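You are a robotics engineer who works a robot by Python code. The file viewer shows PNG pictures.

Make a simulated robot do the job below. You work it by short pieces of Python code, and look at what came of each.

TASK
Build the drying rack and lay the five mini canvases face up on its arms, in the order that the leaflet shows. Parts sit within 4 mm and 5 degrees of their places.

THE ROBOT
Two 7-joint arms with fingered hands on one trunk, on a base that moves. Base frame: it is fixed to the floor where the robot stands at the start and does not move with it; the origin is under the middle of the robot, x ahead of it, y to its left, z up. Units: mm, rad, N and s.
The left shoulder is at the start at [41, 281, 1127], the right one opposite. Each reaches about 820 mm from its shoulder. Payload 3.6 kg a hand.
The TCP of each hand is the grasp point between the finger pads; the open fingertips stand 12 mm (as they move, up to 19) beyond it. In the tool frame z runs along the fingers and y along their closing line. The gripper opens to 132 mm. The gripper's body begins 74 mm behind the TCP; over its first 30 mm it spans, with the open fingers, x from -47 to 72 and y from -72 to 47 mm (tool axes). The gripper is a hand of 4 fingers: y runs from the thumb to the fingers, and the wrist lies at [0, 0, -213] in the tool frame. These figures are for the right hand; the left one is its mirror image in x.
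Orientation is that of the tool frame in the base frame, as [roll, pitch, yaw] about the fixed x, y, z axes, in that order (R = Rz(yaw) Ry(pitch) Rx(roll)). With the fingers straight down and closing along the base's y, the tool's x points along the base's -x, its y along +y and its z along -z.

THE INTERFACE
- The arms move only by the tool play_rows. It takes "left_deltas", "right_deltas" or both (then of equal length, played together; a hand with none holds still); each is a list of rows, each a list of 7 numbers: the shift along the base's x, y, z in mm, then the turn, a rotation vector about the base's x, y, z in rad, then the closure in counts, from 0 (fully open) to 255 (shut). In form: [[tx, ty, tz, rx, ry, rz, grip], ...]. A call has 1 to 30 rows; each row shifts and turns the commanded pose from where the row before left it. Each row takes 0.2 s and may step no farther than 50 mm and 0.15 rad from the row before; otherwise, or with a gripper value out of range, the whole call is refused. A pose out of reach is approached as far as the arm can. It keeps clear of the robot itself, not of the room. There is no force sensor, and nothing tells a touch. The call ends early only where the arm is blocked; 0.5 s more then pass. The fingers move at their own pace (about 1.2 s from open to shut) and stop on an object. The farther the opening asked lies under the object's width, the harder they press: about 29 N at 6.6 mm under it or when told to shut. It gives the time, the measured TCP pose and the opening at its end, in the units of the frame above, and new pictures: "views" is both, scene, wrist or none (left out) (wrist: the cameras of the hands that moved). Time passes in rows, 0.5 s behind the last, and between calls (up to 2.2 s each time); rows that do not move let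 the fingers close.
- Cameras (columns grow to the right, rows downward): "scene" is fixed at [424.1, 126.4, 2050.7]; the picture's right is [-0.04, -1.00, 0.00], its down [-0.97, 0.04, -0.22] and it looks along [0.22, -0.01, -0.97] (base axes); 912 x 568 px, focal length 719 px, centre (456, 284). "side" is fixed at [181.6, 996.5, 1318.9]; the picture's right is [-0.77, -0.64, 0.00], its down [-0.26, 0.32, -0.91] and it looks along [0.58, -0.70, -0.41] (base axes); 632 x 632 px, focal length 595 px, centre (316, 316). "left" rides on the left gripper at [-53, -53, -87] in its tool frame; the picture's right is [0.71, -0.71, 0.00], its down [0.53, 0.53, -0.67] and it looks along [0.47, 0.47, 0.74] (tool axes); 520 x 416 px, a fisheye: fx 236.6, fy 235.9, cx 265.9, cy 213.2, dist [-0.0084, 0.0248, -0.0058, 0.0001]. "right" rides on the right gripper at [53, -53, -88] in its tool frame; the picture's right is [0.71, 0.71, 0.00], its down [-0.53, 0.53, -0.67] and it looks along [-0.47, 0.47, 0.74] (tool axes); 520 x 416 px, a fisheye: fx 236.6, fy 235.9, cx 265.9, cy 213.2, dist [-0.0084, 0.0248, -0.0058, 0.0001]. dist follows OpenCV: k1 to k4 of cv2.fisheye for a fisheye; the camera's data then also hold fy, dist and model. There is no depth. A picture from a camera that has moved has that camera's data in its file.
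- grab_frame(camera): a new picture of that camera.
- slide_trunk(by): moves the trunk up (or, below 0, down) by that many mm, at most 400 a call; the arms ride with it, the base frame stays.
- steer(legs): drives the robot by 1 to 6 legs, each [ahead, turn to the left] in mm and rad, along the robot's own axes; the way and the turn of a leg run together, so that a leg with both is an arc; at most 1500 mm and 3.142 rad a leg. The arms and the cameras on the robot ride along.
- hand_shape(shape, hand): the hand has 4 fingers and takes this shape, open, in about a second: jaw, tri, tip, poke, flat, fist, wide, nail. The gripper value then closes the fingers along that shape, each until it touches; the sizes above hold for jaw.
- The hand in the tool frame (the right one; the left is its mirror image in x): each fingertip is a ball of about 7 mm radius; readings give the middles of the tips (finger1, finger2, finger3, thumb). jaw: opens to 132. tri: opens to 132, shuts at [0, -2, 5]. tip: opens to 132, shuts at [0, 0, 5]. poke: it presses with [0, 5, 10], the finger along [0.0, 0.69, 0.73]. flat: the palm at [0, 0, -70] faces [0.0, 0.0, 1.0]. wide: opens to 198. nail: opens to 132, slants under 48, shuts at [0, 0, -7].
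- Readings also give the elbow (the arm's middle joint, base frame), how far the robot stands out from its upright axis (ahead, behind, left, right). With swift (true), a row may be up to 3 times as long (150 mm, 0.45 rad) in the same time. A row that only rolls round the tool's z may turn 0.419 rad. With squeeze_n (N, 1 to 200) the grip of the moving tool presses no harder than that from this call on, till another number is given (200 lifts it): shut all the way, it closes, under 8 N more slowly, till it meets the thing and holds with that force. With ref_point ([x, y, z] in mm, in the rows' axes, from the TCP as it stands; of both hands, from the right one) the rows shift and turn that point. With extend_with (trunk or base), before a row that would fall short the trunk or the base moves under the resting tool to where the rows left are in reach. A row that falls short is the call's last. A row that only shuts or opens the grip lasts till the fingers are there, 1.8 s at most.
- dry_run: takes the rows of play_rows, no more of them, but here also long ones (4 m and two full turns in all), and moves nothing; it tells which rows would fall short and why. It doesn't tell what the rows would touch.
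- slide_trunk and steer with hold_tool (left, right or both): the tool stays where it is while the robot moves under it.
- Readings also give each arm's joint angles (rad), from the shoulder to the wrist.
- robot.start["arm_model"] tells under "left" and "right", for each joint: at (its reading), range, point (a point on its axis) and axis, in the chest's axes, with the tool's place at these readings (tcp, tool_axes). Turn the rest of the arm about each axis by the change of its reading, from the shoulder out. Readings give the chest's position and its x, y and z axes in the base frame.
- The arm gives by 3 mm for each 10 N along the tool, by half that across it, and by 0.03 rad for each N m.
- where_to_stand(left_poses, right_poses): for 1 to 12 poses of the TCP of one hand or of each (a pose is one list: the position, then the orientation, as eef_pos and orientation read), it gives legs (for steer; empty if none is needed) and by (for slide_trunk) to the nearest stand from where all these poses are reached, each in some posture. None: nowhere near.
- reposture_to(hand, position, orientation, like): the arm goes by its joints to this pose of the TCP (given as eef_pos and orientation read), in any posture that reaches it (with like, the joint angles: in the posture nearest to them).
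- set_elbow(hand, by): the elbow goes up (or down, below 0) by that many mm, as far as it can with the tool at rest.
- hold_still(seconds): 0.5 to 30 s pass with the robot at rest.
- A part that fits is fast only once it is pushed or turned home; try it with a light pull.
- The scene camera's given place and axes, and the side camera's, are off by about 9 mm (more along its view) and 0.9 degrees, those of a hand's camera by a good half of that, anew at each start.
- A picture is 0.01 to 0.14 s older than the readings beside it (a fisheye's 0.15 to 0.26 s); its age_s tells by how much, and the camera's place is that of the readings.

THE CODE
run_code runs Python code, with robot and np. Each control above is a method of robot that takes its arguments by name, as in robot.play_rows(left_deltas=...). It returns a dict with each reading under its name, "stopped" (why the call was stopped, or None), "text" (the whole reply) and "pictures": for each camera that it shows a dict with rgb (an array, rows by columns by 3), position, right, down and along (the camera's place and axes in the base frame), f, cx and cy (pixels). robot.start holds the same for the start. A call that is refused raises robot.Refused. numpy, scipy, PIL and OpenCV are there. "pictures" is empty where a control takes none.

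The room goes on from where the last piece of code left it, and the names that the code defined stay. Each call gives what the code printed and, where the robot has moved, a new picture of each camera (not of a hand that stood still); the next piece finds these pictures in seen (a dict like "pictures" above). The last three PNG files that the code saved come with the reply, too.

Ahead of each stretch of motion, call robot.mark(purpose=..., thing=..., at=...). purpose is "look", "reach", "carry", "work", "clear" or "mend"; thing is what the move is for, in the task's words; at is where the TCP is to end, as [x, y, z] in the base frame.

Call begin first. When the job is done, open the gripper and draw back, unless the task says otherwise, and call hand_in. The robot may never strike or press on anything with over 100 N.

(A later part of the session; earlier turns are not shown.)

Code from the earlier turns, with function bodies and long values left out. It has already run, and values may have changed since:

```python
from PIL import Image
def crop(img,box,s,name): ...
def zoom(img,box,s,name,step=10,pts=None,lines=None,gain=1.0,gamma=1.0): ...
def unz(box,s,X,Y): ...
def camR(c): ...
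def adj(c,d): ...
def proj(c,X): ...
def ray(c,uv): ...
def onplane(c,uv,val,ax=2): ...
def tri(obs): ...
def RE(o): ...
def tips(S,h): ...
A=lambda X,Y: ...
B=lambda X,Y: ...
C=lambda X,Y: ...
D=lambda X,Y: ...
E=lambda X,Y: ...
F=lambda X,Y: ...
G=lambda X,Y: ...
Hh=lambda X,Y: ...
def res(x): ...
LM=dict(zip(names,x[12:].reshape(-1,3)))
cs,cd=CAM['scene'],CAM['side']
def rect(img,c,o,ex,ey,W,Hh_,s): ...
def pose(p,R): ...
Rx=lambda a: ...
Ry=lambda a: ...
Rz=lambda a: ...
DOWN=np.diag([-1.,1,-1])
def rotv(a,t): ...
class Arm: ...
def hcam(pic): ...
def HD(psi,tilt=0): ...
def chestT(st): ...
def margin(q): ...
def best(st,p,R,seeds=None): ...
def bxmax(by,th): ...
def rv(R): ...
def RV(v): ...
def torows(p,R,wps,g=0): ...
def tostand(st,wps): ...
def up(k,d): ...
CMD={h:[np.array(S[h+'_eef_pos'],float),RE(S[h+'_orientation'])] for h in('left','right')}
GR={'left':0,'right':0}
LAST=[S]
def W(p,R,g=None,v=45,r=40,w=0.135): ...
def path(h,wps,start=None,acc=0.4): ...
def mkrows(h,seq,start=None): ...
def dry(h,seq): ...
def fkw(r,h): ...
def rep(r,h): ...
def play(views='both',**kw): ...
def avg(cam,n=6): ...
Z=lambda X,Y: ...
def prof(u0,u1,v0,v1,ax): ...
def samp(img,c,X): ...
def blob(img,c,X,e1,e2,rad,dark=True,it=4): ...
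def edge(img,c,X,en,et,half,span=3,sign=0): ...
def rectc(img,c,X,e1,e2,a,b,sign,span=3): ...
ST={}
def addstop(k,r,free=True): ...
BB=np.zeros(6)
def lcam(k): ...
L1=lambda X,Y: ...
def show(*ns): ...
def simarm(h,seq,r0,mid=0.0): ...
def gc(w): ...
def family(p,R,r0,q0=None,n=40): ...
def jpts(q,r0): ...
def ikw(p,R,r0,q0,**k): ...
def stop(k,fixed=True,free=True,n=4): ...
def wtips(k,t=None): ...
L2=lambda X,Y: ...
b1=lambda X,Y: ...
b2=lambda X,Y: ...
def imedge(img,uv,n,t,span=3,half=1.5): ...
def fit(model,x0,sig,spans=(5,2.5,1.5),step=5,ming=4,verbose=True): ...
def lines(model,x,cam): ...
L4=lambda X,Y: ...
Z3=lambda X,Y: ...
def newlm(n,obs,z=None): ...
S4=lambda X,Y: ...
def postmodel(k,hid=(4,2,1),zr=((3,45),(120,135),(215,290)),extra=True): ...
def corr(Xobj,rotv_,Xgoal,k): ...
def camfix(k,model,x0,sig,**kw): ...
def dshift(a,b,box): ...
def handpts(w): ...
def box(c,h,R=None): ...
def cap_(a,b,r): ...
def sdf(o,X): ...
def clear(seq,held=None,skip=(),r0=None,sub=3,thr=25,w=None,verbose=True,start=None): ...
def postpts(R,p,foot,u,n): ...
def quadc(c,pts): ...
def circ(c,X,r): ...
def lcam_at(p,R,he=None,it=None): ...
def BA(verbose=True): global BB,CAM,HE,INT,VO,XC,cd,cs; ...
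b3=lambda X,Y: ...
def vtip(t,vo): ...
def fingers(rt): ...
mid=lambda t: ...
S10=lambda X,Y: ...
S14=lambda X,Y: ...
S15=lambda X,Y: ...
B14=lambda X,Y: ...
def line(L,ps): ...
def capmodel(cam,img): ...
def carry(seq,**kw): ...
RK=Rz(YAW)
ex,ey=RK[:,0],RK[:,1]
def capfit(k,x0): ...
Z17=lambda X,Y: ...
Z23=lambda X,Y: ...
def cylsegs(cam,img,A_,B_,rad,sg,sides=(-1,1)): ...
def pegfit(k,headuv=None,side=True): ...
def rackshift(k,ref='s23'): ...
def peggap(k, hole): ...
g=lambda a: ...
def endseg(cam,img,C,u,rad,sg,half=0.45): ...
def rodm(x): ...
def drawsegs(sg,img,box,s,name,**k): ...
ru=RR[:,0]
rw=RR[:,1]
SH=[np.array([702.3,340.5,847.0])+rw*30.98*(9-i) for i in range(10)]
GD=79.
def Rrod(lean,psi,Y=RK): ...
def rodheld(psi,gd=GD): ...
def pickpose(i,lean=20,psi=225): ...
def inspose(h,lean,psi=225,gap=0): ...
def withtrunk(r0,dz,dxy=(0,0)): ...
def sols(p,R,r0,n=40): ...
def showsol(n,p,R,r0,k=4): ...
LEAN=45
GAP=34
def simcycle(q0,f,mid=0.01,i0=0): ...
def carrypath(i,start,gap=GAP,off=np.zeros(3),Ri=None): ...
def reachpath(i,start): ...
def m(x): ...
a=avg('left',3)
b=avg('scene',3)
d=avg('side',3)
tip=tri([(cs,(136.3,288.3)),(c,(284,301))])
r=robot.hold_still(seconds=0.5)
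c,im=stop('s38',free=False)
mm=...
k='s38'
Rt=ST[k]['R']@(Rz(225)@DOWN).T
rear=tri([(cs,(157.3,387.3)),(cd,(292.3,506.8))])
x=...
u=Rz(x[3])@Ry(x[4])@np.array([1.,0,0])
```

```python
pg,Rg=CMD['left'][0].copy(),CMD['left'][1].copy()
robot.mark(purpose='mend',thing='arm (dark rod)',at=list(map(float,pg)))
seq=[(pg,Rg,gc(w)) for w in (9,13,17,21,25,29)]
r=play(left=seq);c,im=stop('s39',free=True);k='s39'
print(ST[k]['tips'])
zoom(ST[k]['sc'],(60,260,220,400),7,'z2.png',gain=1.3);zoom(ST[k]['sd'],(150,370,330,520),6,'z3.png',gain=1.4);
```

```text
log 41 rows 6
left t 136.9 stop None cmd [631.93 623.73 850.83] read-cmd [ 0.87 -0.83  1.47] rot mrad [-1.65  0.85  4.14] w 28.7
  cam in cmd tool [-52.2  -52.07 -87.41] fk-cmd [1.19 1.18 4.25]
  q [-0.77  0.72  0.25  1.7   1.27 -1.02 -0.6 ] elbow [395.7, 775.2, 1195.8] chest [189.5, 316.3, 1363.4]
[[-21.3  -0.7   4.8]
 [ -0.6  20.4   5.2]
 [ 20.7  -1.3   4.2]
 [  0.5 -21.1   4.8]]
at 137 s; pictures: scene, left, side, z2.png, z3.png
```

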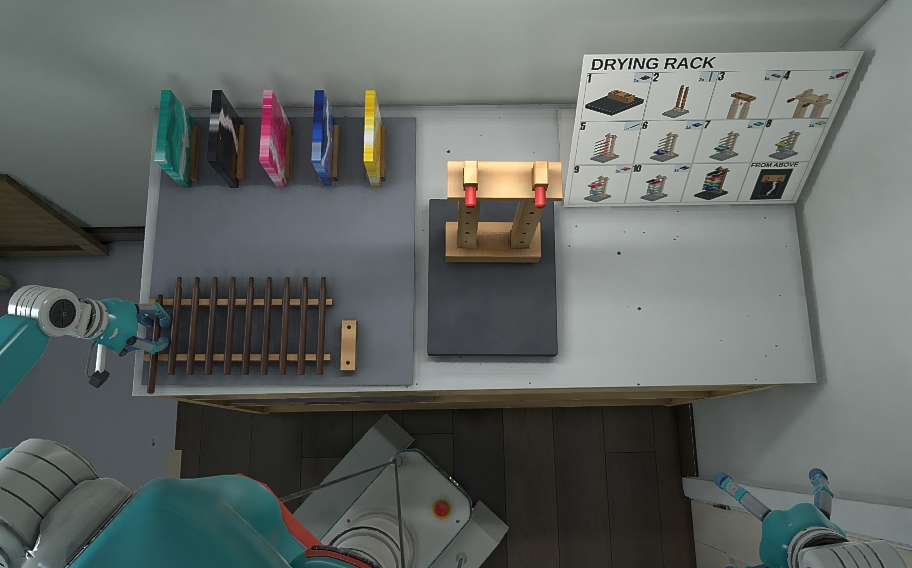

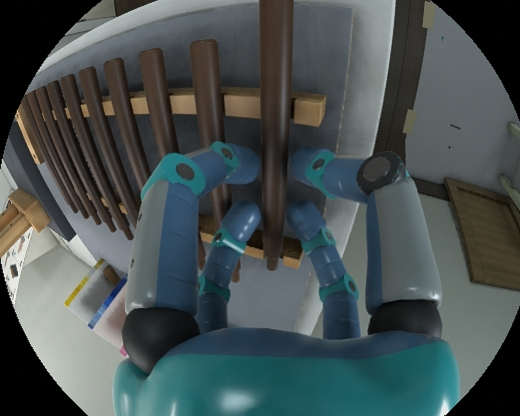

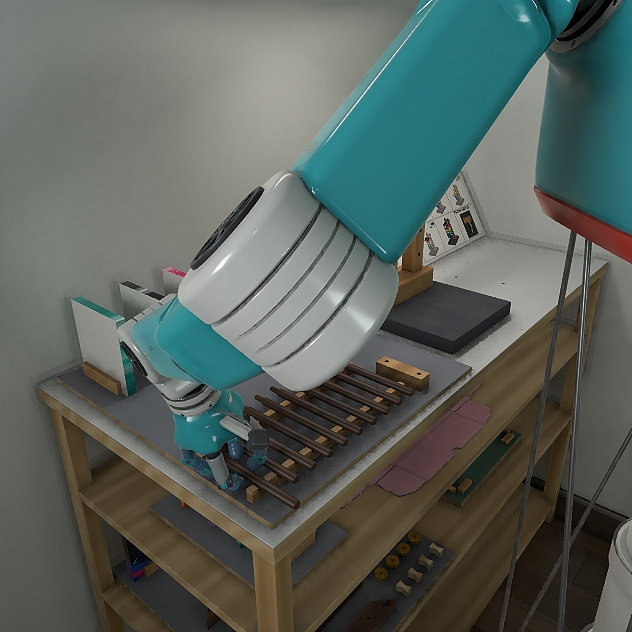

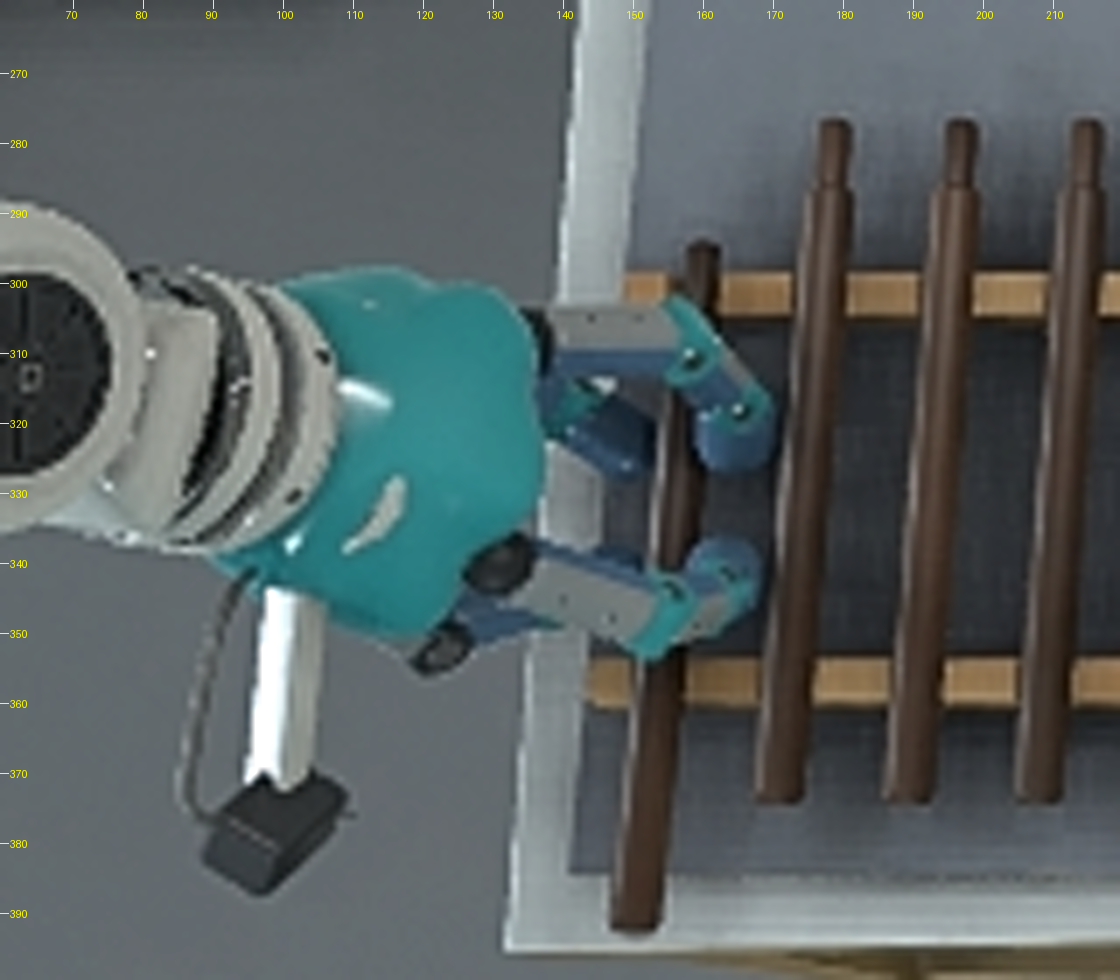

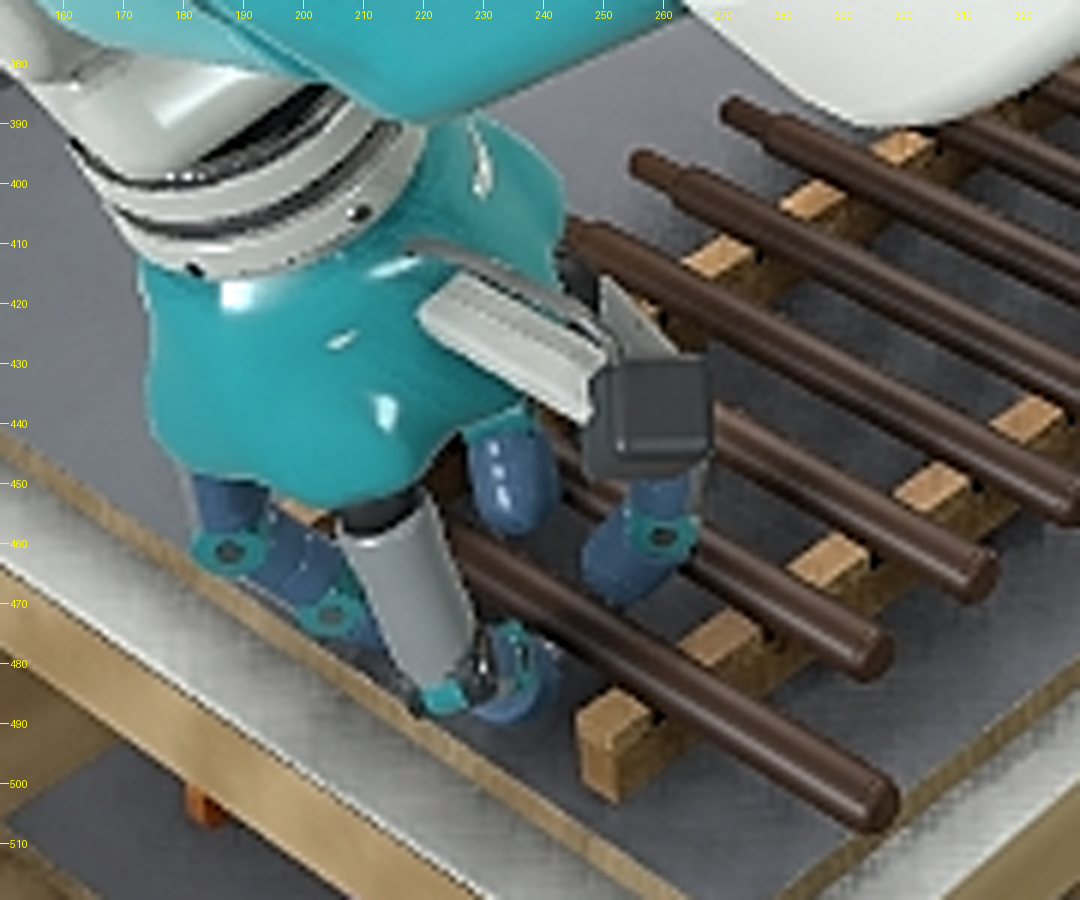

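```python
k='s39';c=lcam(k);im=ST[k]['img']
def m(x):
    u=ru;sg=[]
    for i in range(1,5):
        S=SH[i]+x[:3];T=lambda s:S+u*s
        sg+=cylsegs(c,im,T(-146),T(-128),5.8,.3)+cylsegs(c,im,T(-108),T(-92),5.8,.3)+endseg(c,im,T(-149.6),-u,5,.4)
    return sg,[]
x=fit(m,[0,0,0],[2,2,2],spans=(4,2,1.5),step=3,ming=2)
ST[k]['p']=ST[k]['p']-x;c=lcam(k);print('true-cmd',ST[k]['p']-ST[k]['pc'])
def rodfit0(k,x0,s0=-120,s1=-6,scene=True,side=True,sig=(3,3,3,3,3),spans=(4,2,1.5)):
    c=lcam(k);im=ST[k]['img']
    def mm(x):
        u=Rz(x[3])@Ry(x[4])@np.array([1.,0,0]);T=lambda s:x[:3]+u*s
        sg=cylsegs(c,im,T(s0),T(s1),5.8,.3)+cylsegs(c,im,T(4),T(14),4,.3)+endseg(c,im,T(18),u,3.2,.3)
        if scene: sg+=cylsegs(cs,ST[k]['sc'],T(-146),T(-105),5.8,.4)+endseg(cs,ST[k]['sc'],T(18),u,3.2,.3)+endseg(cs,ST[k]['sc'],T(-149.6),-u,5,.3)
        if side: sg+=cylsegs(cd,ST[k]['sd'],T(-146),T(-80),5.8,.4)
        return sg,[]
    x=fit(mm,x0,sig,spans=spans,step=3,ming=2);rodfit0.m=mm
    u=Rz(x[3])@Ry(x[4])@np.array([1.,0,0]);Rt=ST[k]['R']@(Rz(225)@DOWN).T
    a=(x[:3]-ST[k]['p'])@Rt;ut=u@Rt;print('shoulder ahead %.1f'%a[0],'at grip (y, tool z)',(a-ut*a[0]/ut[0])[1:]*[1,-1],'yaw,pitch in hand',np.degrees(ut[1:]))
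    return x
x0=rodfit0(k,[*(SH[0]-30*ru+[0,0,-1]),-1.8,0.5])
drawsegs(rodfit0.m(x0)[0],im,(190,0,350,300),3.5,'z1.png',step=20,gain=1.4);
```

```text
seg res -0.0/0.1 0.2/0.5 0.1/0.9 -0.5/0.7 0.2/0.1 0.1/0.2 -0.5/0.3 0.2/0.1 1.3/0.1 -0.0/0.0 -0.1/0.1 -0.3/0.3 0.1/0.0 0.9/0.1 -0.2/0.0 -0.1/0.1 -0.5/0.4 -0.0/0.0 0.3/0.2 -0.2/0.0
pt res []
x [-1.08 -0.33 -0.29] 
sd [0.07 0.11 0.11]
true-cmd [ 1.68 -0.3   0.91]
seg res 0.2/0.6 -0.2/0.5 -0.2/0.8 0.8/1.1 -0.0/0.0 -1.2/0.7 0.2/0.2 0.1/0.0 1.0/1.3 -0.3/0.7 0.7/0.6
pt res []
x [679.77 619.97 845.62  -1.81   0.4 ] 
sd [0.36 0.13 0.26 0.09 0.19]
shoulder ahead 46.2 at grip (y, tool z) [0.12 6.14] yaw,pitch in hand [-0.07 -0.4 ]
at 137 s; pictures: z1.png
```

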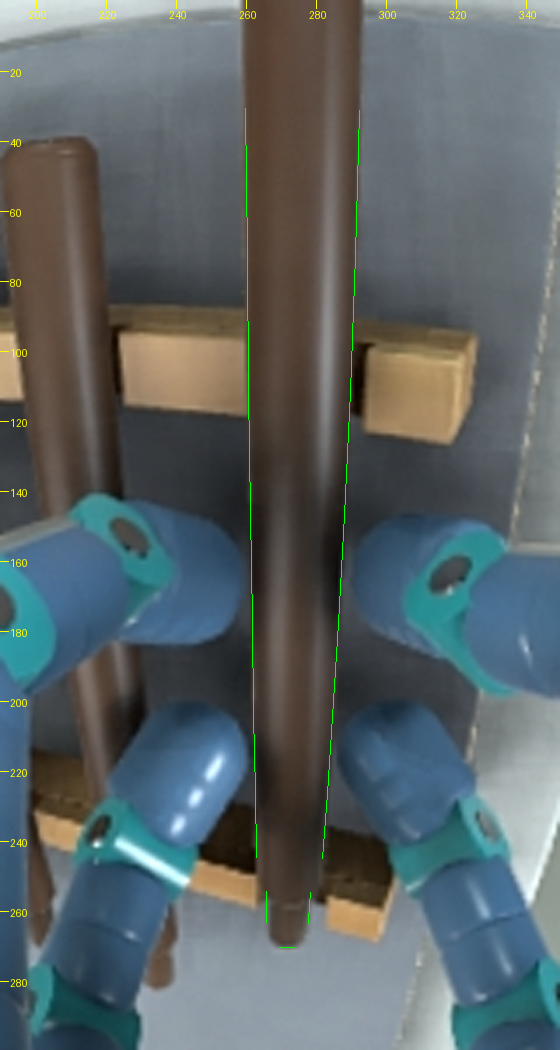

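```python
p0,R0=CMD['left'][0].copy(),CMD['left'][1].copy()
pg=p0-4*ru-0.6*R0[:,2];Rg=RV(np.radians(0.8)*rw)@R0
robot.mark(purpose='mend',thing='arm (dark rod)',at=list(map(float,pg)))
r=play(left=[(pg,Rg,GR['left']),(pg,Rg,GR['left']),(pg,Rg,255)],squeeze_n=8);c,im=stop('s40',free=True);k='s40'
print(ST[k]['tips'])
x=fit(m,[0,0,0],[2,2,2],spans=(4,2,1.5),step=3,ming=2,verbose=False);ST[k]['p']=ST[k]['p']-x;print('true-cmd',ST[k]['p']-ST[k]['pc'])
zoom(im,(190,0,350,300),3.5,'z1.png',step=20,gain=1.4);
```

```text
log 42 rows 3
left t 138.7 stop None cmd [627.94 624.06 851.4 ] read-cmd [ 0.56 -0.26  1.1 ] rot mrad [-1.64 -3.36  1.43] w 18.0
  cam in cmd tool [-53.1  -52.37 -87.04] fk-cmd [0.37 0.71 3.46]
  q [-0.77  0.72  0.25  1.71  1.27 -1.03 -0.59] elbow [393.4, 776.0, 1197.1] chest [189.4, 316.4, 1363.4]
[[-13.7  -0.1   4.9]
 [  0.1  12.9   4.5]
 [ 13.9   0.5   4.1]
 [  0.3 -13.8   3.8]]
true-cmd [ 1.54 -0.96  0.29]
at 139 s; pictures: scene, left, side, z1.png
```

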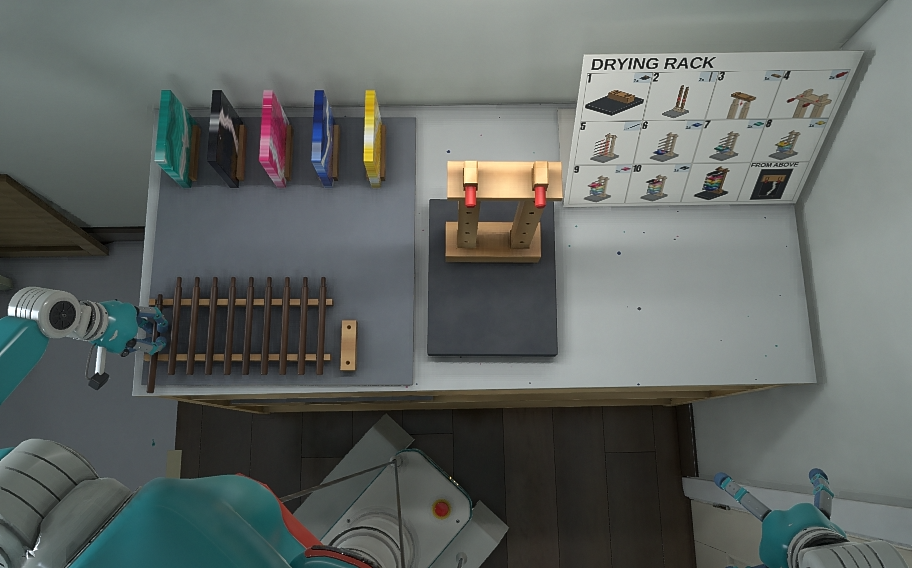

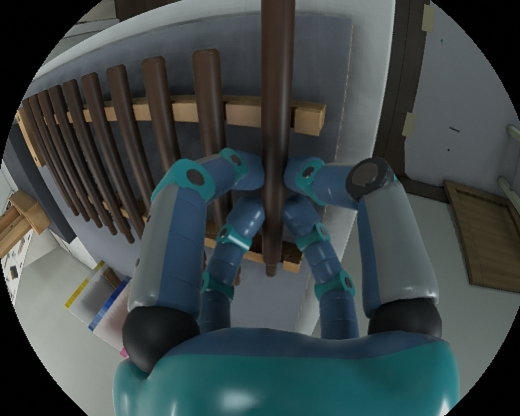

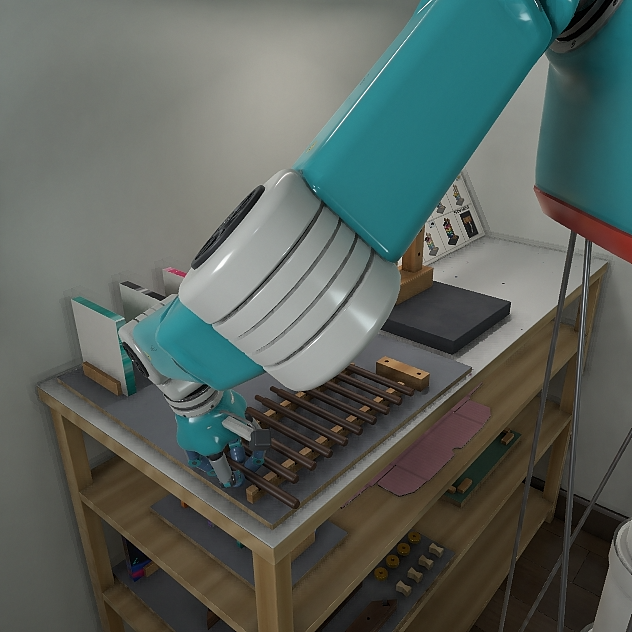

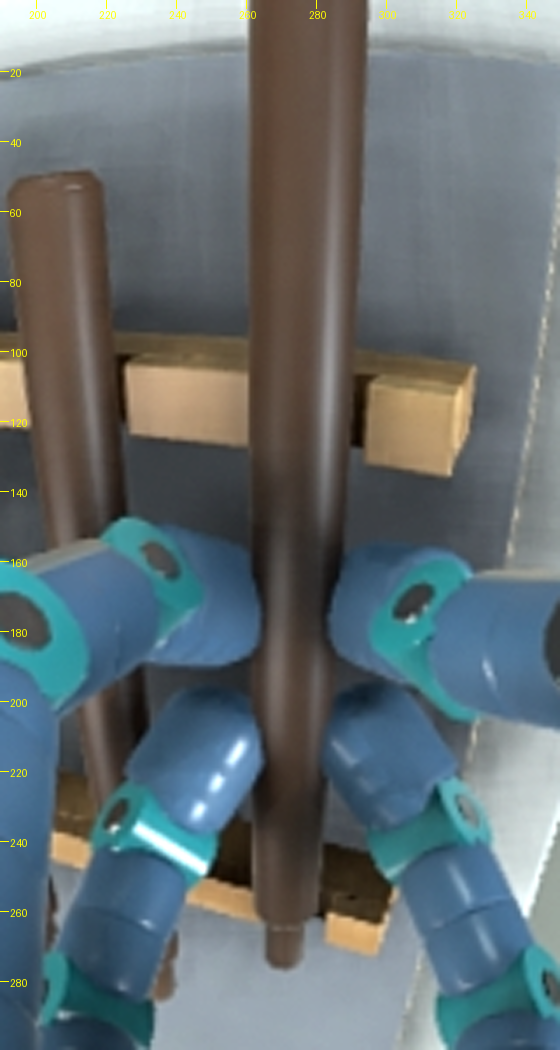

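```python
TOOLR=Rz(225)@DOWN   # tool axes in the rod-aligned frame
def handcam(): return lcam_at(np.zeros(3),TOOLR)
def inhand(im,x0,sig=(3,3,3,3,3),rear=True,s0=-140,spans=(4,2,1.5),verbose=True,name=None):
    """x: shoulder ahead, y at grip, tool z at grip, yaw, pitch (nose down), in the rod-aligned hand frame"""
    c=handcam()
    def mm(x):
        u=Rz(x[3])@Ry(x[4])@np.array([1.,0,0]);G=np.array([0,x[1],-x[2]]);T=lambda s:G+u*s;a=x[0]
        sg=cylsegs(c,im,T(max(a-146,-80)),T(-22),RRAD,.15)+cylsegs(c,im,T(28),T(a-4),RRAD,.25)+cylsegs(c,im,T(a+5),T(a+14),SRAD,.25)+endseg(c,im,T(a+18),u,3.2,.2)
        if rear: sg+=endseg(c,im,T(a-149.6),-u,5,.2)
        return sg,[]
    x=fit(mm,x0,sig,spans=spans,step=2,ming=2,verbose=verbose);inhand.m=mm
    if name: drawsegs(mm(x)[0],im,(190,0,350,330),3.2,name,step=20,gain=1.4)
    return x
RRAD,SRAD=5.85,3.85
xa=inhand(ST['s40']['img'],[50.3,0,6,0,0],sig=(.01,2,2,2,2),rear=False)
robot.mark(purpose='carry',thing='arm (dark rod)',at=list(map(float,inspose('L5',LEAN)[0]+29*ex)))
r=carry([(pg+[0,0,3],Rg,255),(pg+[0,0,6],Rg,255),(pg+[0,0,6],Rg,255),(pg+[0,0,6],Rg,255)]);c,im=stop('s41',free=True)
print(ST['s41']['tips'])
xb=inhand(im,xa,sig=(.01,2,2,2,2),rear=False,name='z1.png')
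```

```text
seg res 0.0/0.4 -0.0/0.3 0.3/0.5 -0.3/0.4 -0.1/0.1 0.4/0.4 -0.0/0.0
pt res []
x [50.3  -0.03  4.82 -0.59 -0.58] 
sd [0.01 0.04 0.2  0.04 0.18]
log 43 rows 4
left t 139.6 stop None cmd [627.94 624.06 857.4 ] read-cmd [-0.44 -0.16  0.7 ] rot mrad [-1.64 -3.36  1.43] w 18.0
  cam in cmd tool [-52.91 -52.55 -86.6 ] fk-cmd [-0.17  0.77  2.94]
  q [-0.79  0.72  0.26  1.72  1.28 -1.03 -0.58] elbow [393.9, 779.4, 1200.4] chest [189.4, 316.4, 1363.4]
[[-13.7  -0.1   4.9]
 [  0.1  12.9   4.5]
 [ 13.9   0.5   4.1]
 [  0.3 -13.8   3.8]]
seg res 0.0/0.3 -0.1/0.3 0.2/0.8 -0.4/0.6 -0.2/0.2 0.3/0.4 0.0/0.0
pt res []
x [50.3   0.    4.52 -0.49 -0.21] 
sd [0.01 0.04 0.19 0.04 0.17]
at 140 s; pictures: scene, left, side, z1.png
```

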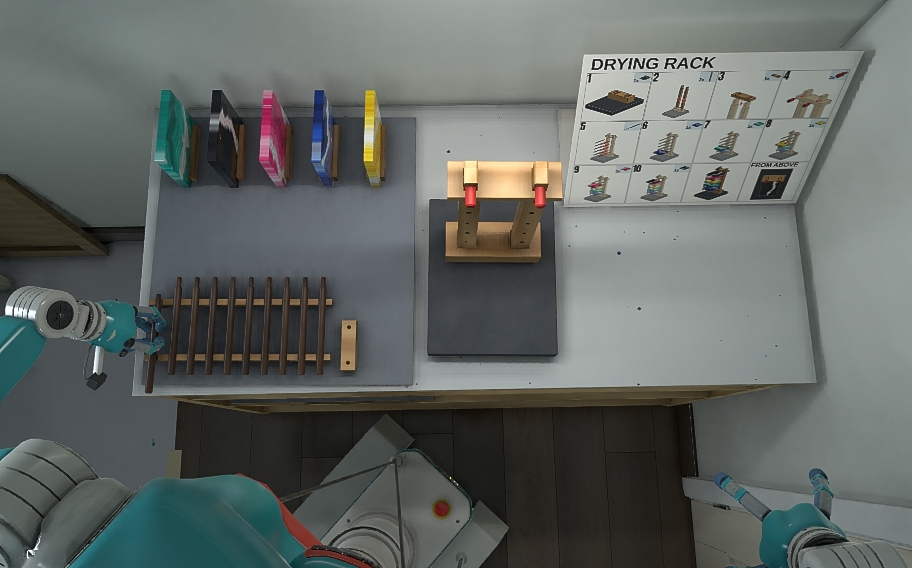

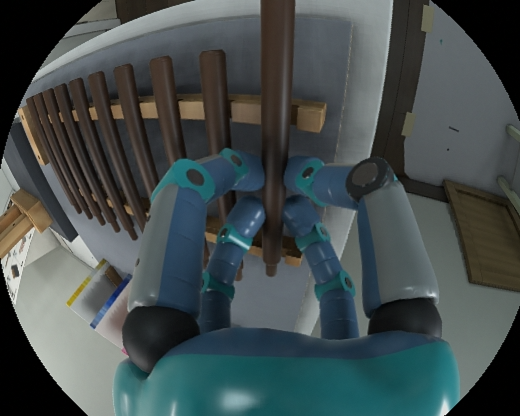

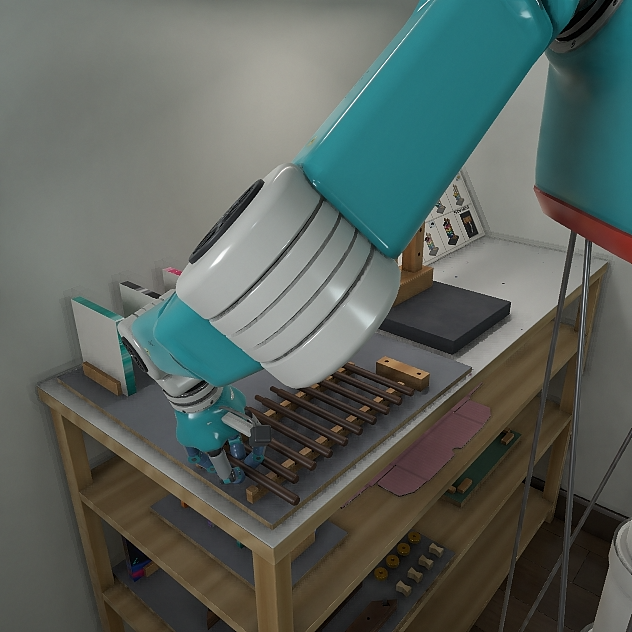

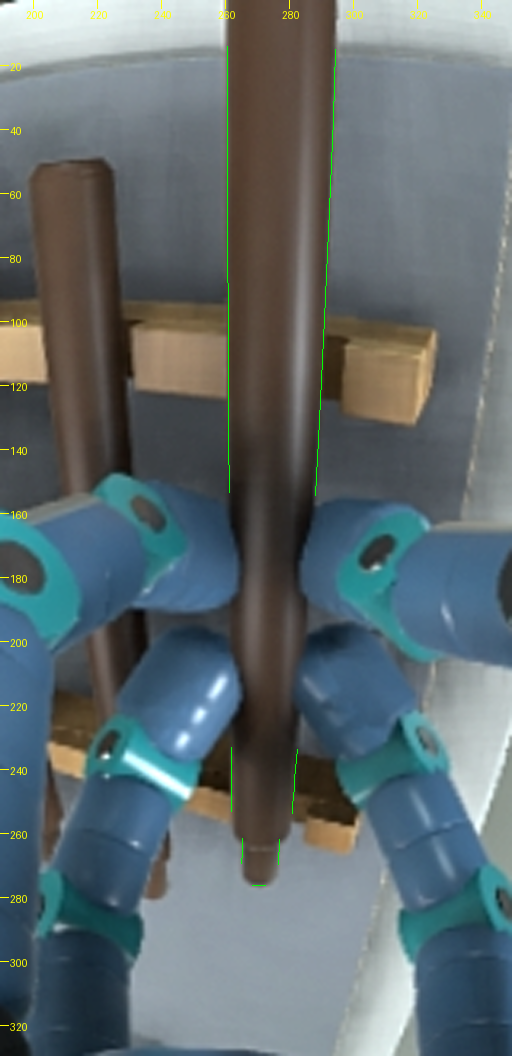

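```python
HOLES=['L5','R5','R4','L4','R3','L3','R2','L2','R1','L1']
def inspose(h,lean=None,gd=GD,gap=0,zt=4.3):
    R=Rrod(LEAN if lean is None else lean,225);return LM[h]-(gd+gap)*ex-zt*R[:,2]-BB[:3],R
def carrypath(h,start,gd=GD,off=np.zeros(3),Ri=None,lift=16,over=0):
    pi,Ri_=inspose(h,gd=gd);Ri=Ri_ if Ri is None else Ri;pp=pi-GAP*ex+off;pg,Rg=start[:2]
    yb=(150 if h[0]=='R' else 175);Rm=RV(0.15*rv(Ri@Rg.T))@Rg
    wps=[W(pg+[0,0,lift],Rg,v=16,r=6),W([pg[0]+6,pg[1]-10,pg[2]+lift+38],Rm,r=40)]
    if over: wps+=[W([pp[0]-4,150,pp[2]+over],Ri,r=70),W([pp[0]-2,pp[1]+42,pp[2]+over],Ri,r=30),W(pp,Ri,v=30)]
    else: wps+=[W([pp[0]-4,yb,pp[2]+2],Ri,r=90),W(pp,Ri,v=40)]
    s=path('left',wps,start=start);return s+s[-1:]
gd=50.3
s=carrypath('L5',(*CMD['left'],255),gd=gd,lift=10)
f=clear(s,held=rodheld(225,gd),skip=('rod0',),w=18);print(dry('left',s))
pi,Ri=inspose('L5',gd=gd)
s2=path('left',[W(pi,Ri,v=10)],start=s[-1]);clear(s2,r0=f,start=s[-1],skip=('rod0',),w=26);
```

```text
rows 16 {('hand', 'table'): (16.4, 0), ('hand', 'rod1'): (10.8, 0), ('hand', 'railN'): (5.9, 0), ('held', 'table'): (21.5, 0), ('held', 'rod1'): (20.8, 0), ('held', 'railF'): (2.9, 0), ('held', 'railN'): (4.2, 0), ('held', 'postL'): (16.5, 14)} 
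 margins [0.33 0.73 2.25 0.53 1.52 0.91 2.43] ikerr 0.0 qend [ 0.22  0.34 -0.3   1.55  0.81 -0.98  0.17] elbow [ 534.  503. 1081.]
every row is in reach
rows 5 {('hand', 'postL'): (8.9, 4), ('hand', 'block'): (21.2, 4)} 
 margins [1.38 0.75 2.26 0.98 1.94 1.03 2.84] ikerr 0.0 qend [ 0.3   0.4  -0.31  1.44  0.92 -0.94  0.12] elbow [ 561.  497. 1095.]
at 140 s; pictures: scene, side
```

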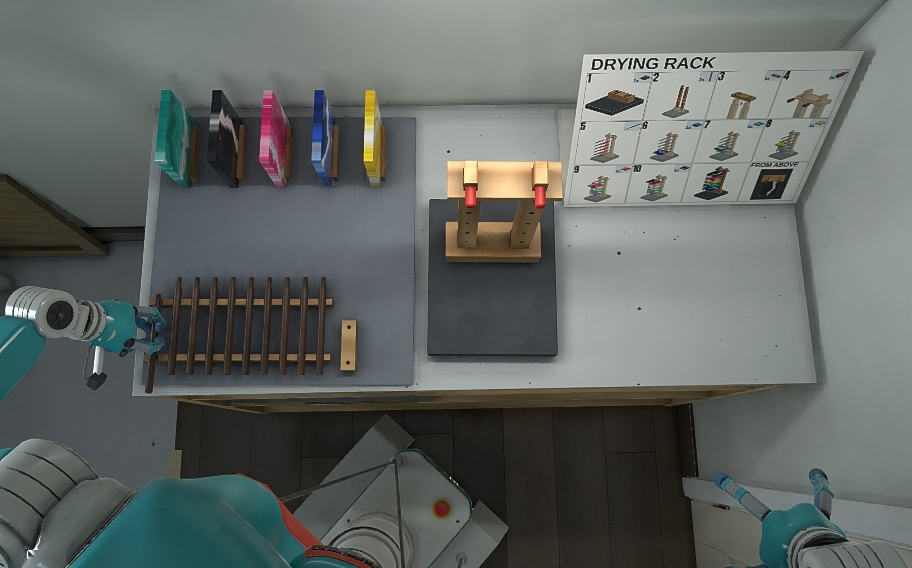

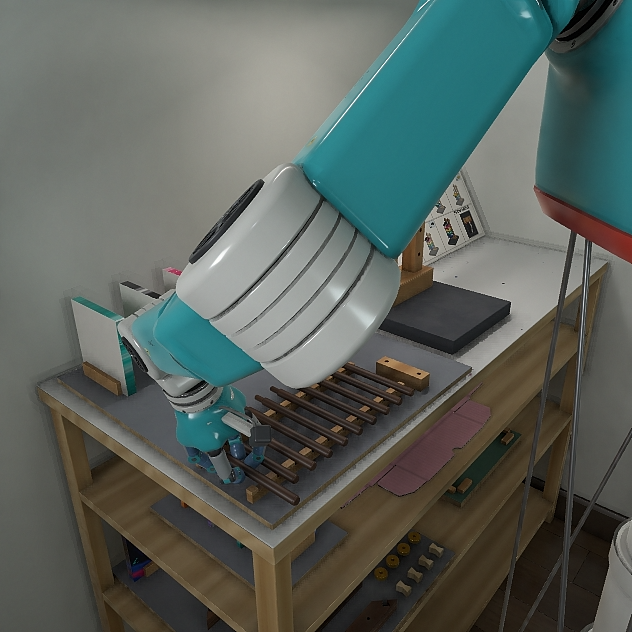

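```python
r=robot.hold_still(seconds=2.5);LAST[0]=r
c,im=stop('s42',fixed=False,n=8);print(r['clock'],ST['s42']['tips'],r['left_gripper_width'])
xc=inhand(im,xb,sig=(.01,2,2,2,2),rear=False)
print('tip shift px',dshift(ST['s41']['img'],im,(258,262,284,284)))
```

```text
142.1 [[-13.7  -0.1   4.9]
 [  0.1  14.4   3.8]
 [ 13.9   0.5   4.1]
 [  0.3 -13.8   3.8]] 18.1
seg res -0.0/0.2 -0.0/0.3 -0.4/0.9 -0.4/0.6 -0.2/0.2 0.3/0.3 0.0/0.0
pt res []
x [50.3  -0.01  4.48 -0.5  -0.18] 
sd [0.01 0.04 0.19 0.04 0.17]
tip shift px [-0.01  0.01]
at 142 s; pictures: scene, side
```

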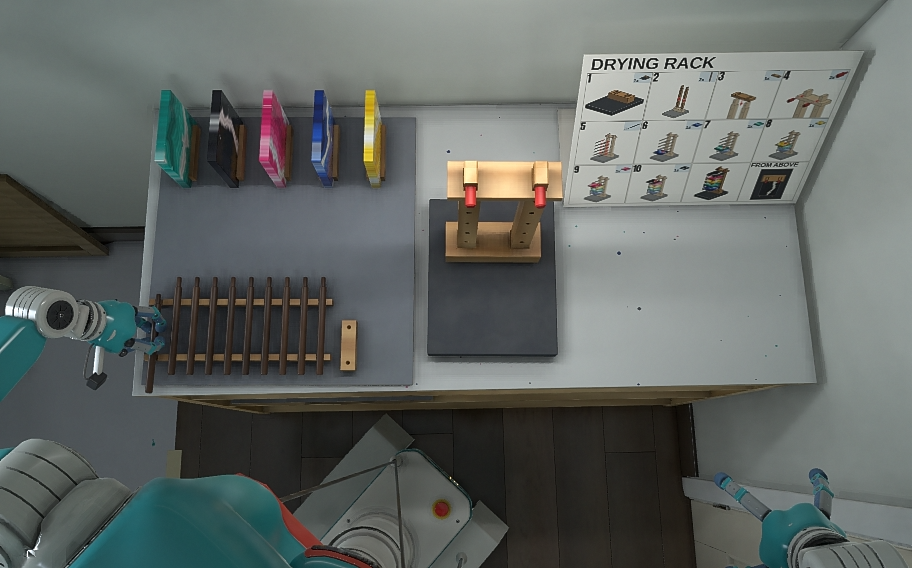

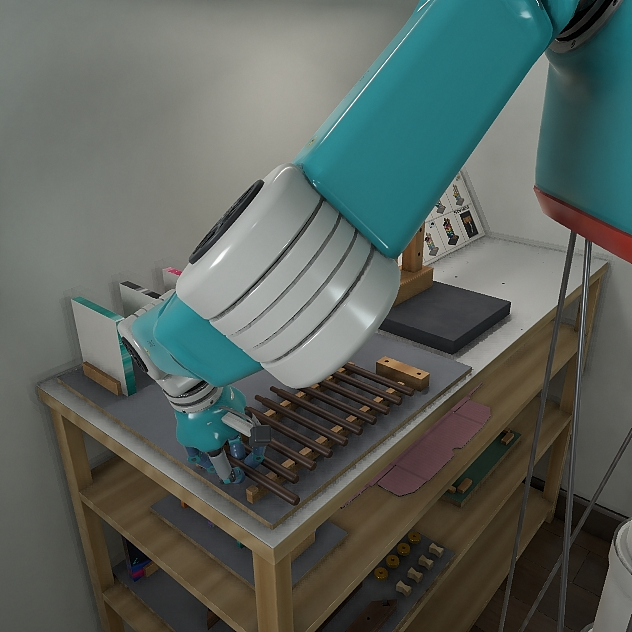

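```python
def rodpose(h,xin,gap,lean=None):
    Rh=RK@Rx(-(LEAN if lean is None else lean))@(Rz(xin[3])@Ry(xin[4])).T   # rod-aligned hand frame
    G=LM[h]-(xin[0]+gap)*ex
    return G-Rh@np.array([0,xin[1],-xin[2]])-BB[:3],Rh@TOOLR
def carrypath(h,start,xin,off=np.zeros(3),lift=16,over=0,lean=None):
    pp,Ri=rodpose(h,xin,GAP,lean);pp=pp+off;pg,Rg=start[:2]
    yb=(150 if h[0]=='R' else 175);Rm=RV(0.15*rv(Ri@Rg.T))@Rg
    wps=[W(pg+[0,0,lift],Rg,v=16,r=6),W([pg[0]+6,pg[1]-10,pg[2]+lift+38],Rm,r=40)]
    if over: wps+=[W([pp[0]-4,160,pp[2]+over],Ri,r=70),W([pp[0]-2,pp[1]+42,pp[2]+over],Ri,r=30),W(pp,Ri,v=30)]
    else: wps+=[W([pp[0]-4,yb,pp[2]+2],Ri,r=90),W(pp,Ri,v=40)]
    s=path('left',wps,start=start);return s+s[-1:]
s=carrypath('L5',(*CMD['left'],255),xc,lift=10)
robot.mark(purpose='carry',thing='arm (dark rod)',at=list(map(float,rodpose('L5',xc,0)[0])))
r=carry(s);c,im=stop('s43',n=6)
xd=inhand(im,xc,sig=(.01,2,2,2,2),rear=False,name='z1.png')
zoom(ST['s43']['sc'],(400,205,540,335),7,'z2.png',gain=1.3);
```

```text
log 44 rows 16
left t 145.8 stop None cmd [668.47  99.58 928.27] read-cmd [ 1.33 -1.28  0.23] rot mrad [ 3.33 -3.07 -4.82] w 17.6
  cam in cmd tool [-52.78 -50.93 -87.96] fk-cmd [ 0.75 -0.49  3.2 ]
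  q [ 0.21  0.28 -0.22  1.57  0.78 -1.05  0.13] elbow [522.8, 493.2, 1072.2] chest [189.9, 315.2, 1361.0]
seg res 0.0/0.1 -0.0/0.2 -0.3/0.2 0.8/0.0 -0.9/0.4 -0.3/1.1 0.1/0.0
pt res []
x [50.3  -0.01  3.04 -0.48 -0.51] 
sd [0.01 0.05 0.19 0.05 0.17]
at 146 s; pictures: scene, left, side, z1.png, z2.png
```

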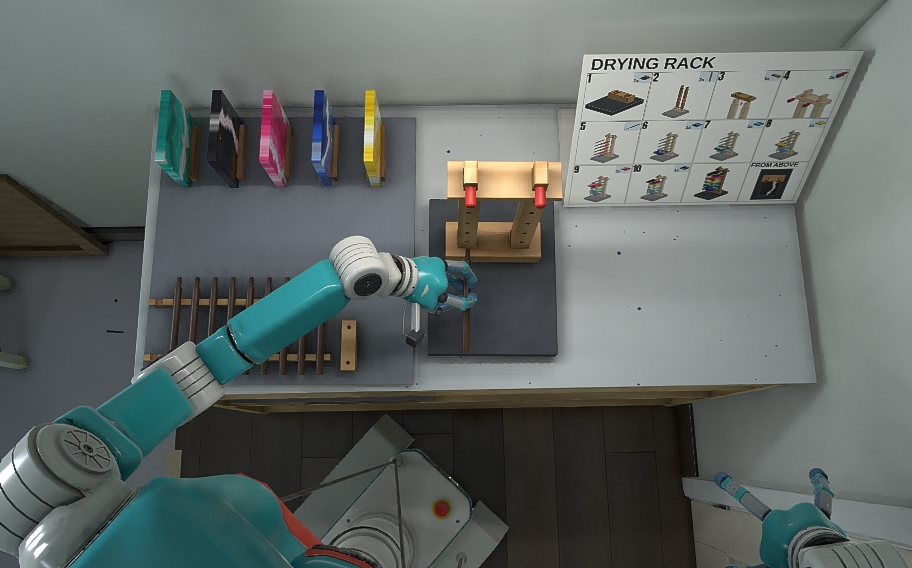

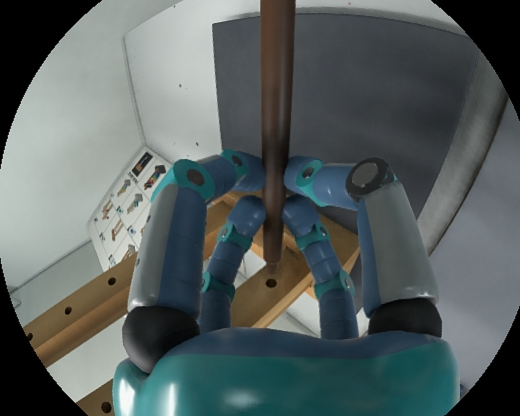

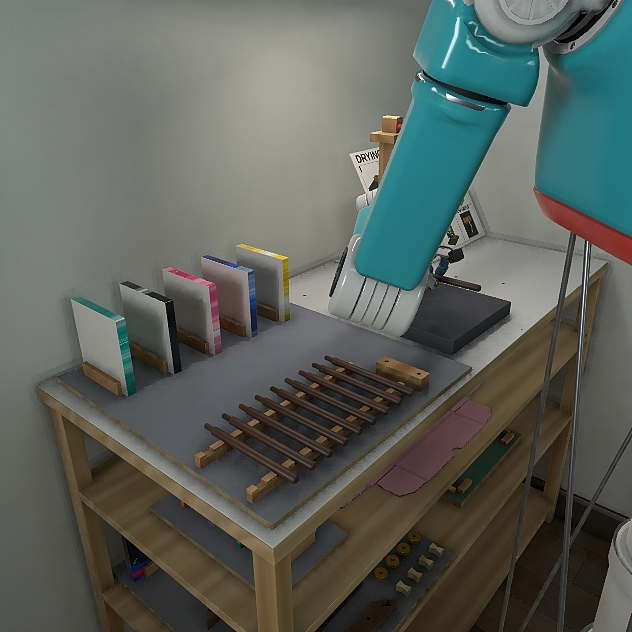

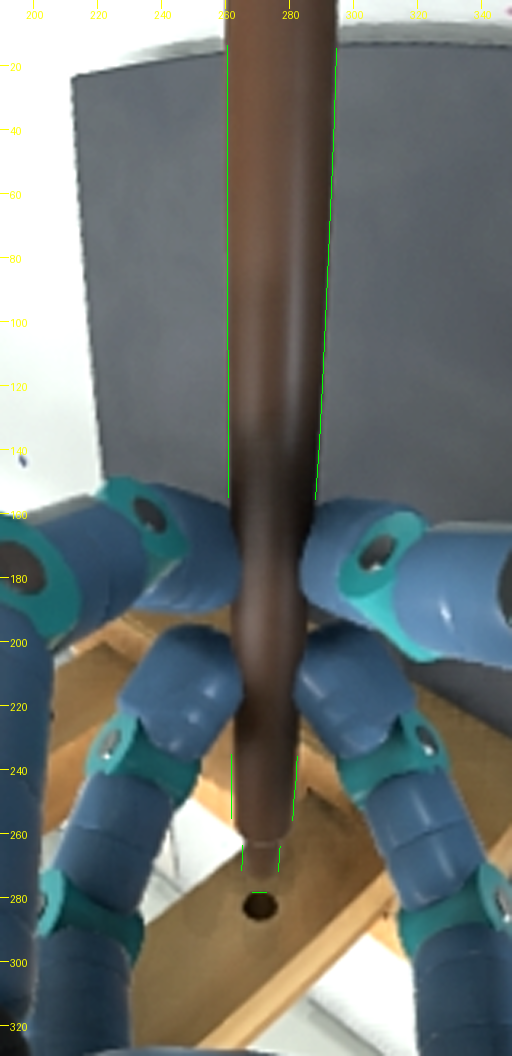

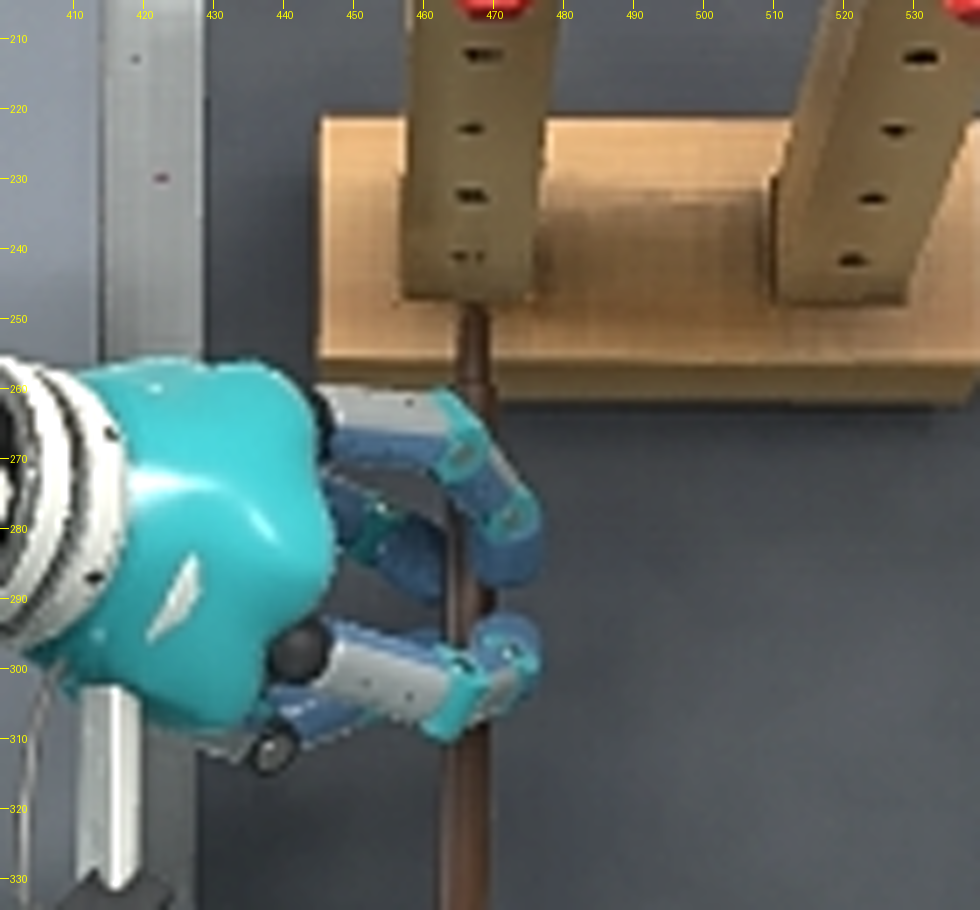

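```python
im=avg('left',16)['rgb'];ST['s43']['img']=im
b=(252,245,292,300)
A=np.array(zoom(ST['s42']['img'],b,14,None,step=5,gain=2.0));B=np.array(zoom(im,b,14,None,step=5,gain=2.0))
Image.fromarray(np.concatenate([A,B],1)).save('z1.png')
for k in('s42','s43'):
    a=ST[k]['img'].astype(float)
    print(k);print(a[258:292,269:273].mean(1).round().T)
print(dshift(ST['s42']['img'],im,(262,20,295,150)))
```

```text
s42
[[ 53.  54.  54.  55.  55.  54.  61.  68.  57.  58.  59.  60.  61.  62.  63.  63.  61.  58.  74. 101. 104. 102. 103. 102. 103. 103. 103. 103. 103. 103. 103.
  104. 104. 104.]
 [ 43.  44.  44.  44.  44.  44.  52.  59.  47.  47.  48.  50.  51.  52.  53.  53.  52.  51.  72. 105. 112. 111. 112. 112. 111. 112. 111. 112. 112. 113. 113.
  113. 113. 113.]
 [ 36.  36.  36.  36.  37.  36.  45.  51.  40.  40.  41.  42.  43.  44.  45.  45.  45.  46.  71. 108. 118. 118. 118. 118. 119. 119. 119. 119. 119. 119. 118.
  118. 119. 119.]]
s43
[[ 59.  60.  59.  59.  58.  69.  69.  58.  59.  60.  60.  62.  62.  62.  63.  66.  72.  79.  83.  82.  74.  34.  30.  28.  28.  28.  27.  25.  25.  55.  89.
  102. 100.  97.]
 [ 44.  45.  44.  44.  44.  56.  55.  44.  44.  45.  45.  46.  46.  47.  48.  51.  57.  64.  68.  68.  61.  24.  20.  20.  20.  20.  18.  16.  14.  42.  74.
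   85.  82.  80.]
 [ 33.  34.  33.  34.  33.  44.  44.  33.  33.  33.  33.  34.  33.  33.  33.  35.  38.  42.  44.  45.  42.   8.   8.   9.   9.   9.   8.   5.   2.  24.  51.
   60.  55.  53.]]
None
at 146 s; pictures: z1.png
```

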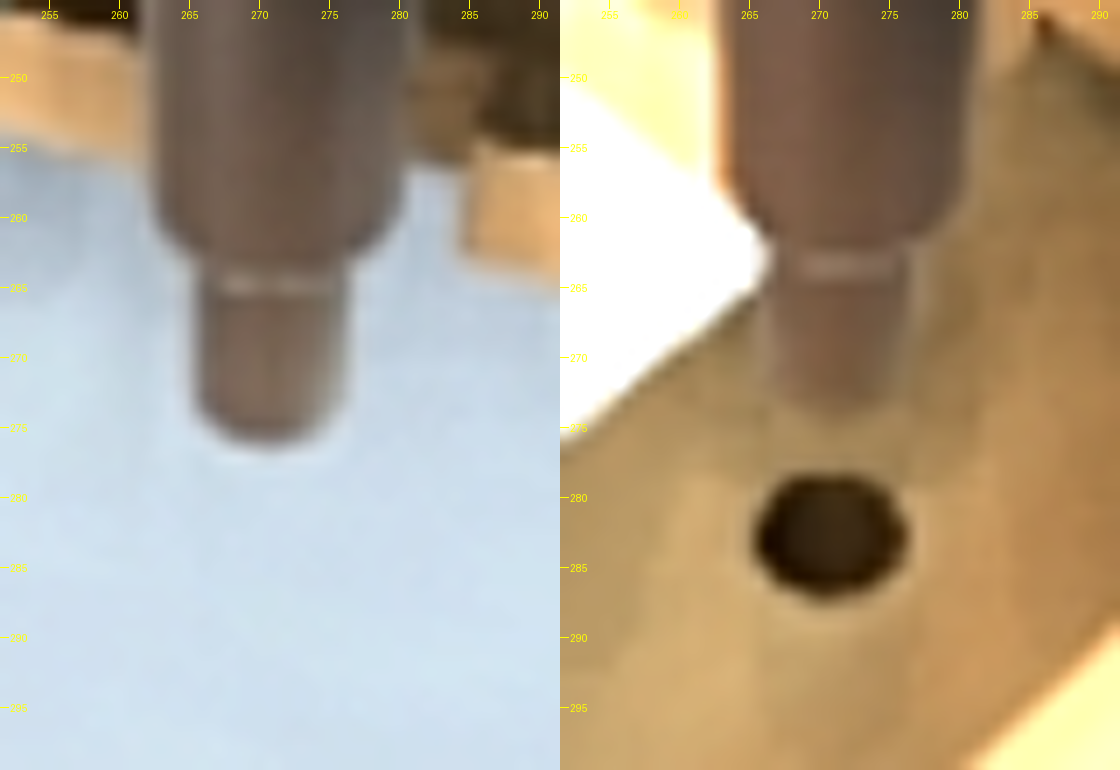

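```python
def ridge(im,u0,v0,span=3):
    a=im.astype(float).mean(2)[:,int(round(u0))-2:int(round(u0))+3].mean(1);v=int(round(v0))
    s=a-np.convolve(a,np.ones(7)/7,'same');i=v-span+np.argmax(s[v-span:v+span+1])
    base=np.median(np.r_[a[i-4:i-1],a[i+2:i+5]]);w=np.clip(a[i-1:i+2]-base,0,None);return i+(w@[-1,0,1])/w.sum()
def shpt(x,rad=5.85):   # top of the shoulder's rim in the rod-aligned hand frame
    Q=Rz(x[3])@Ry(x[4]);return np.array([0,x[1],-x[2]])+Q@np.array([x[0],0,rad])
for k,x in(('s40',xa),('s41',xb),('s42',xc)):
    uv=proj(handcam(),shpt(x));print(k,uv,ridge(ST[k]['img'],*uv)-uv[1])
# reference: rod 0 lying in its notches at s36
c=lcam('s36');Rt=ST['s36']['R']@TOOLR.T;uv=proj(c,SH[0]+[-0.34,-0.13,0]+Rt[:,2]*5.85);print('s36',uv,ridge(ST['s36']['img'],*uv)-uv[1])
```

```text
s40 [271.21 264.27] 0.48083327803794873
s41 [271.4  264.27] 0.5212373873507659
s42 [271.37 264.28] 0.49854902136809187
s36 [270.04 258.65] -0.14604607839123673
at 146 s; pictures: none, as the robot has not moved
```

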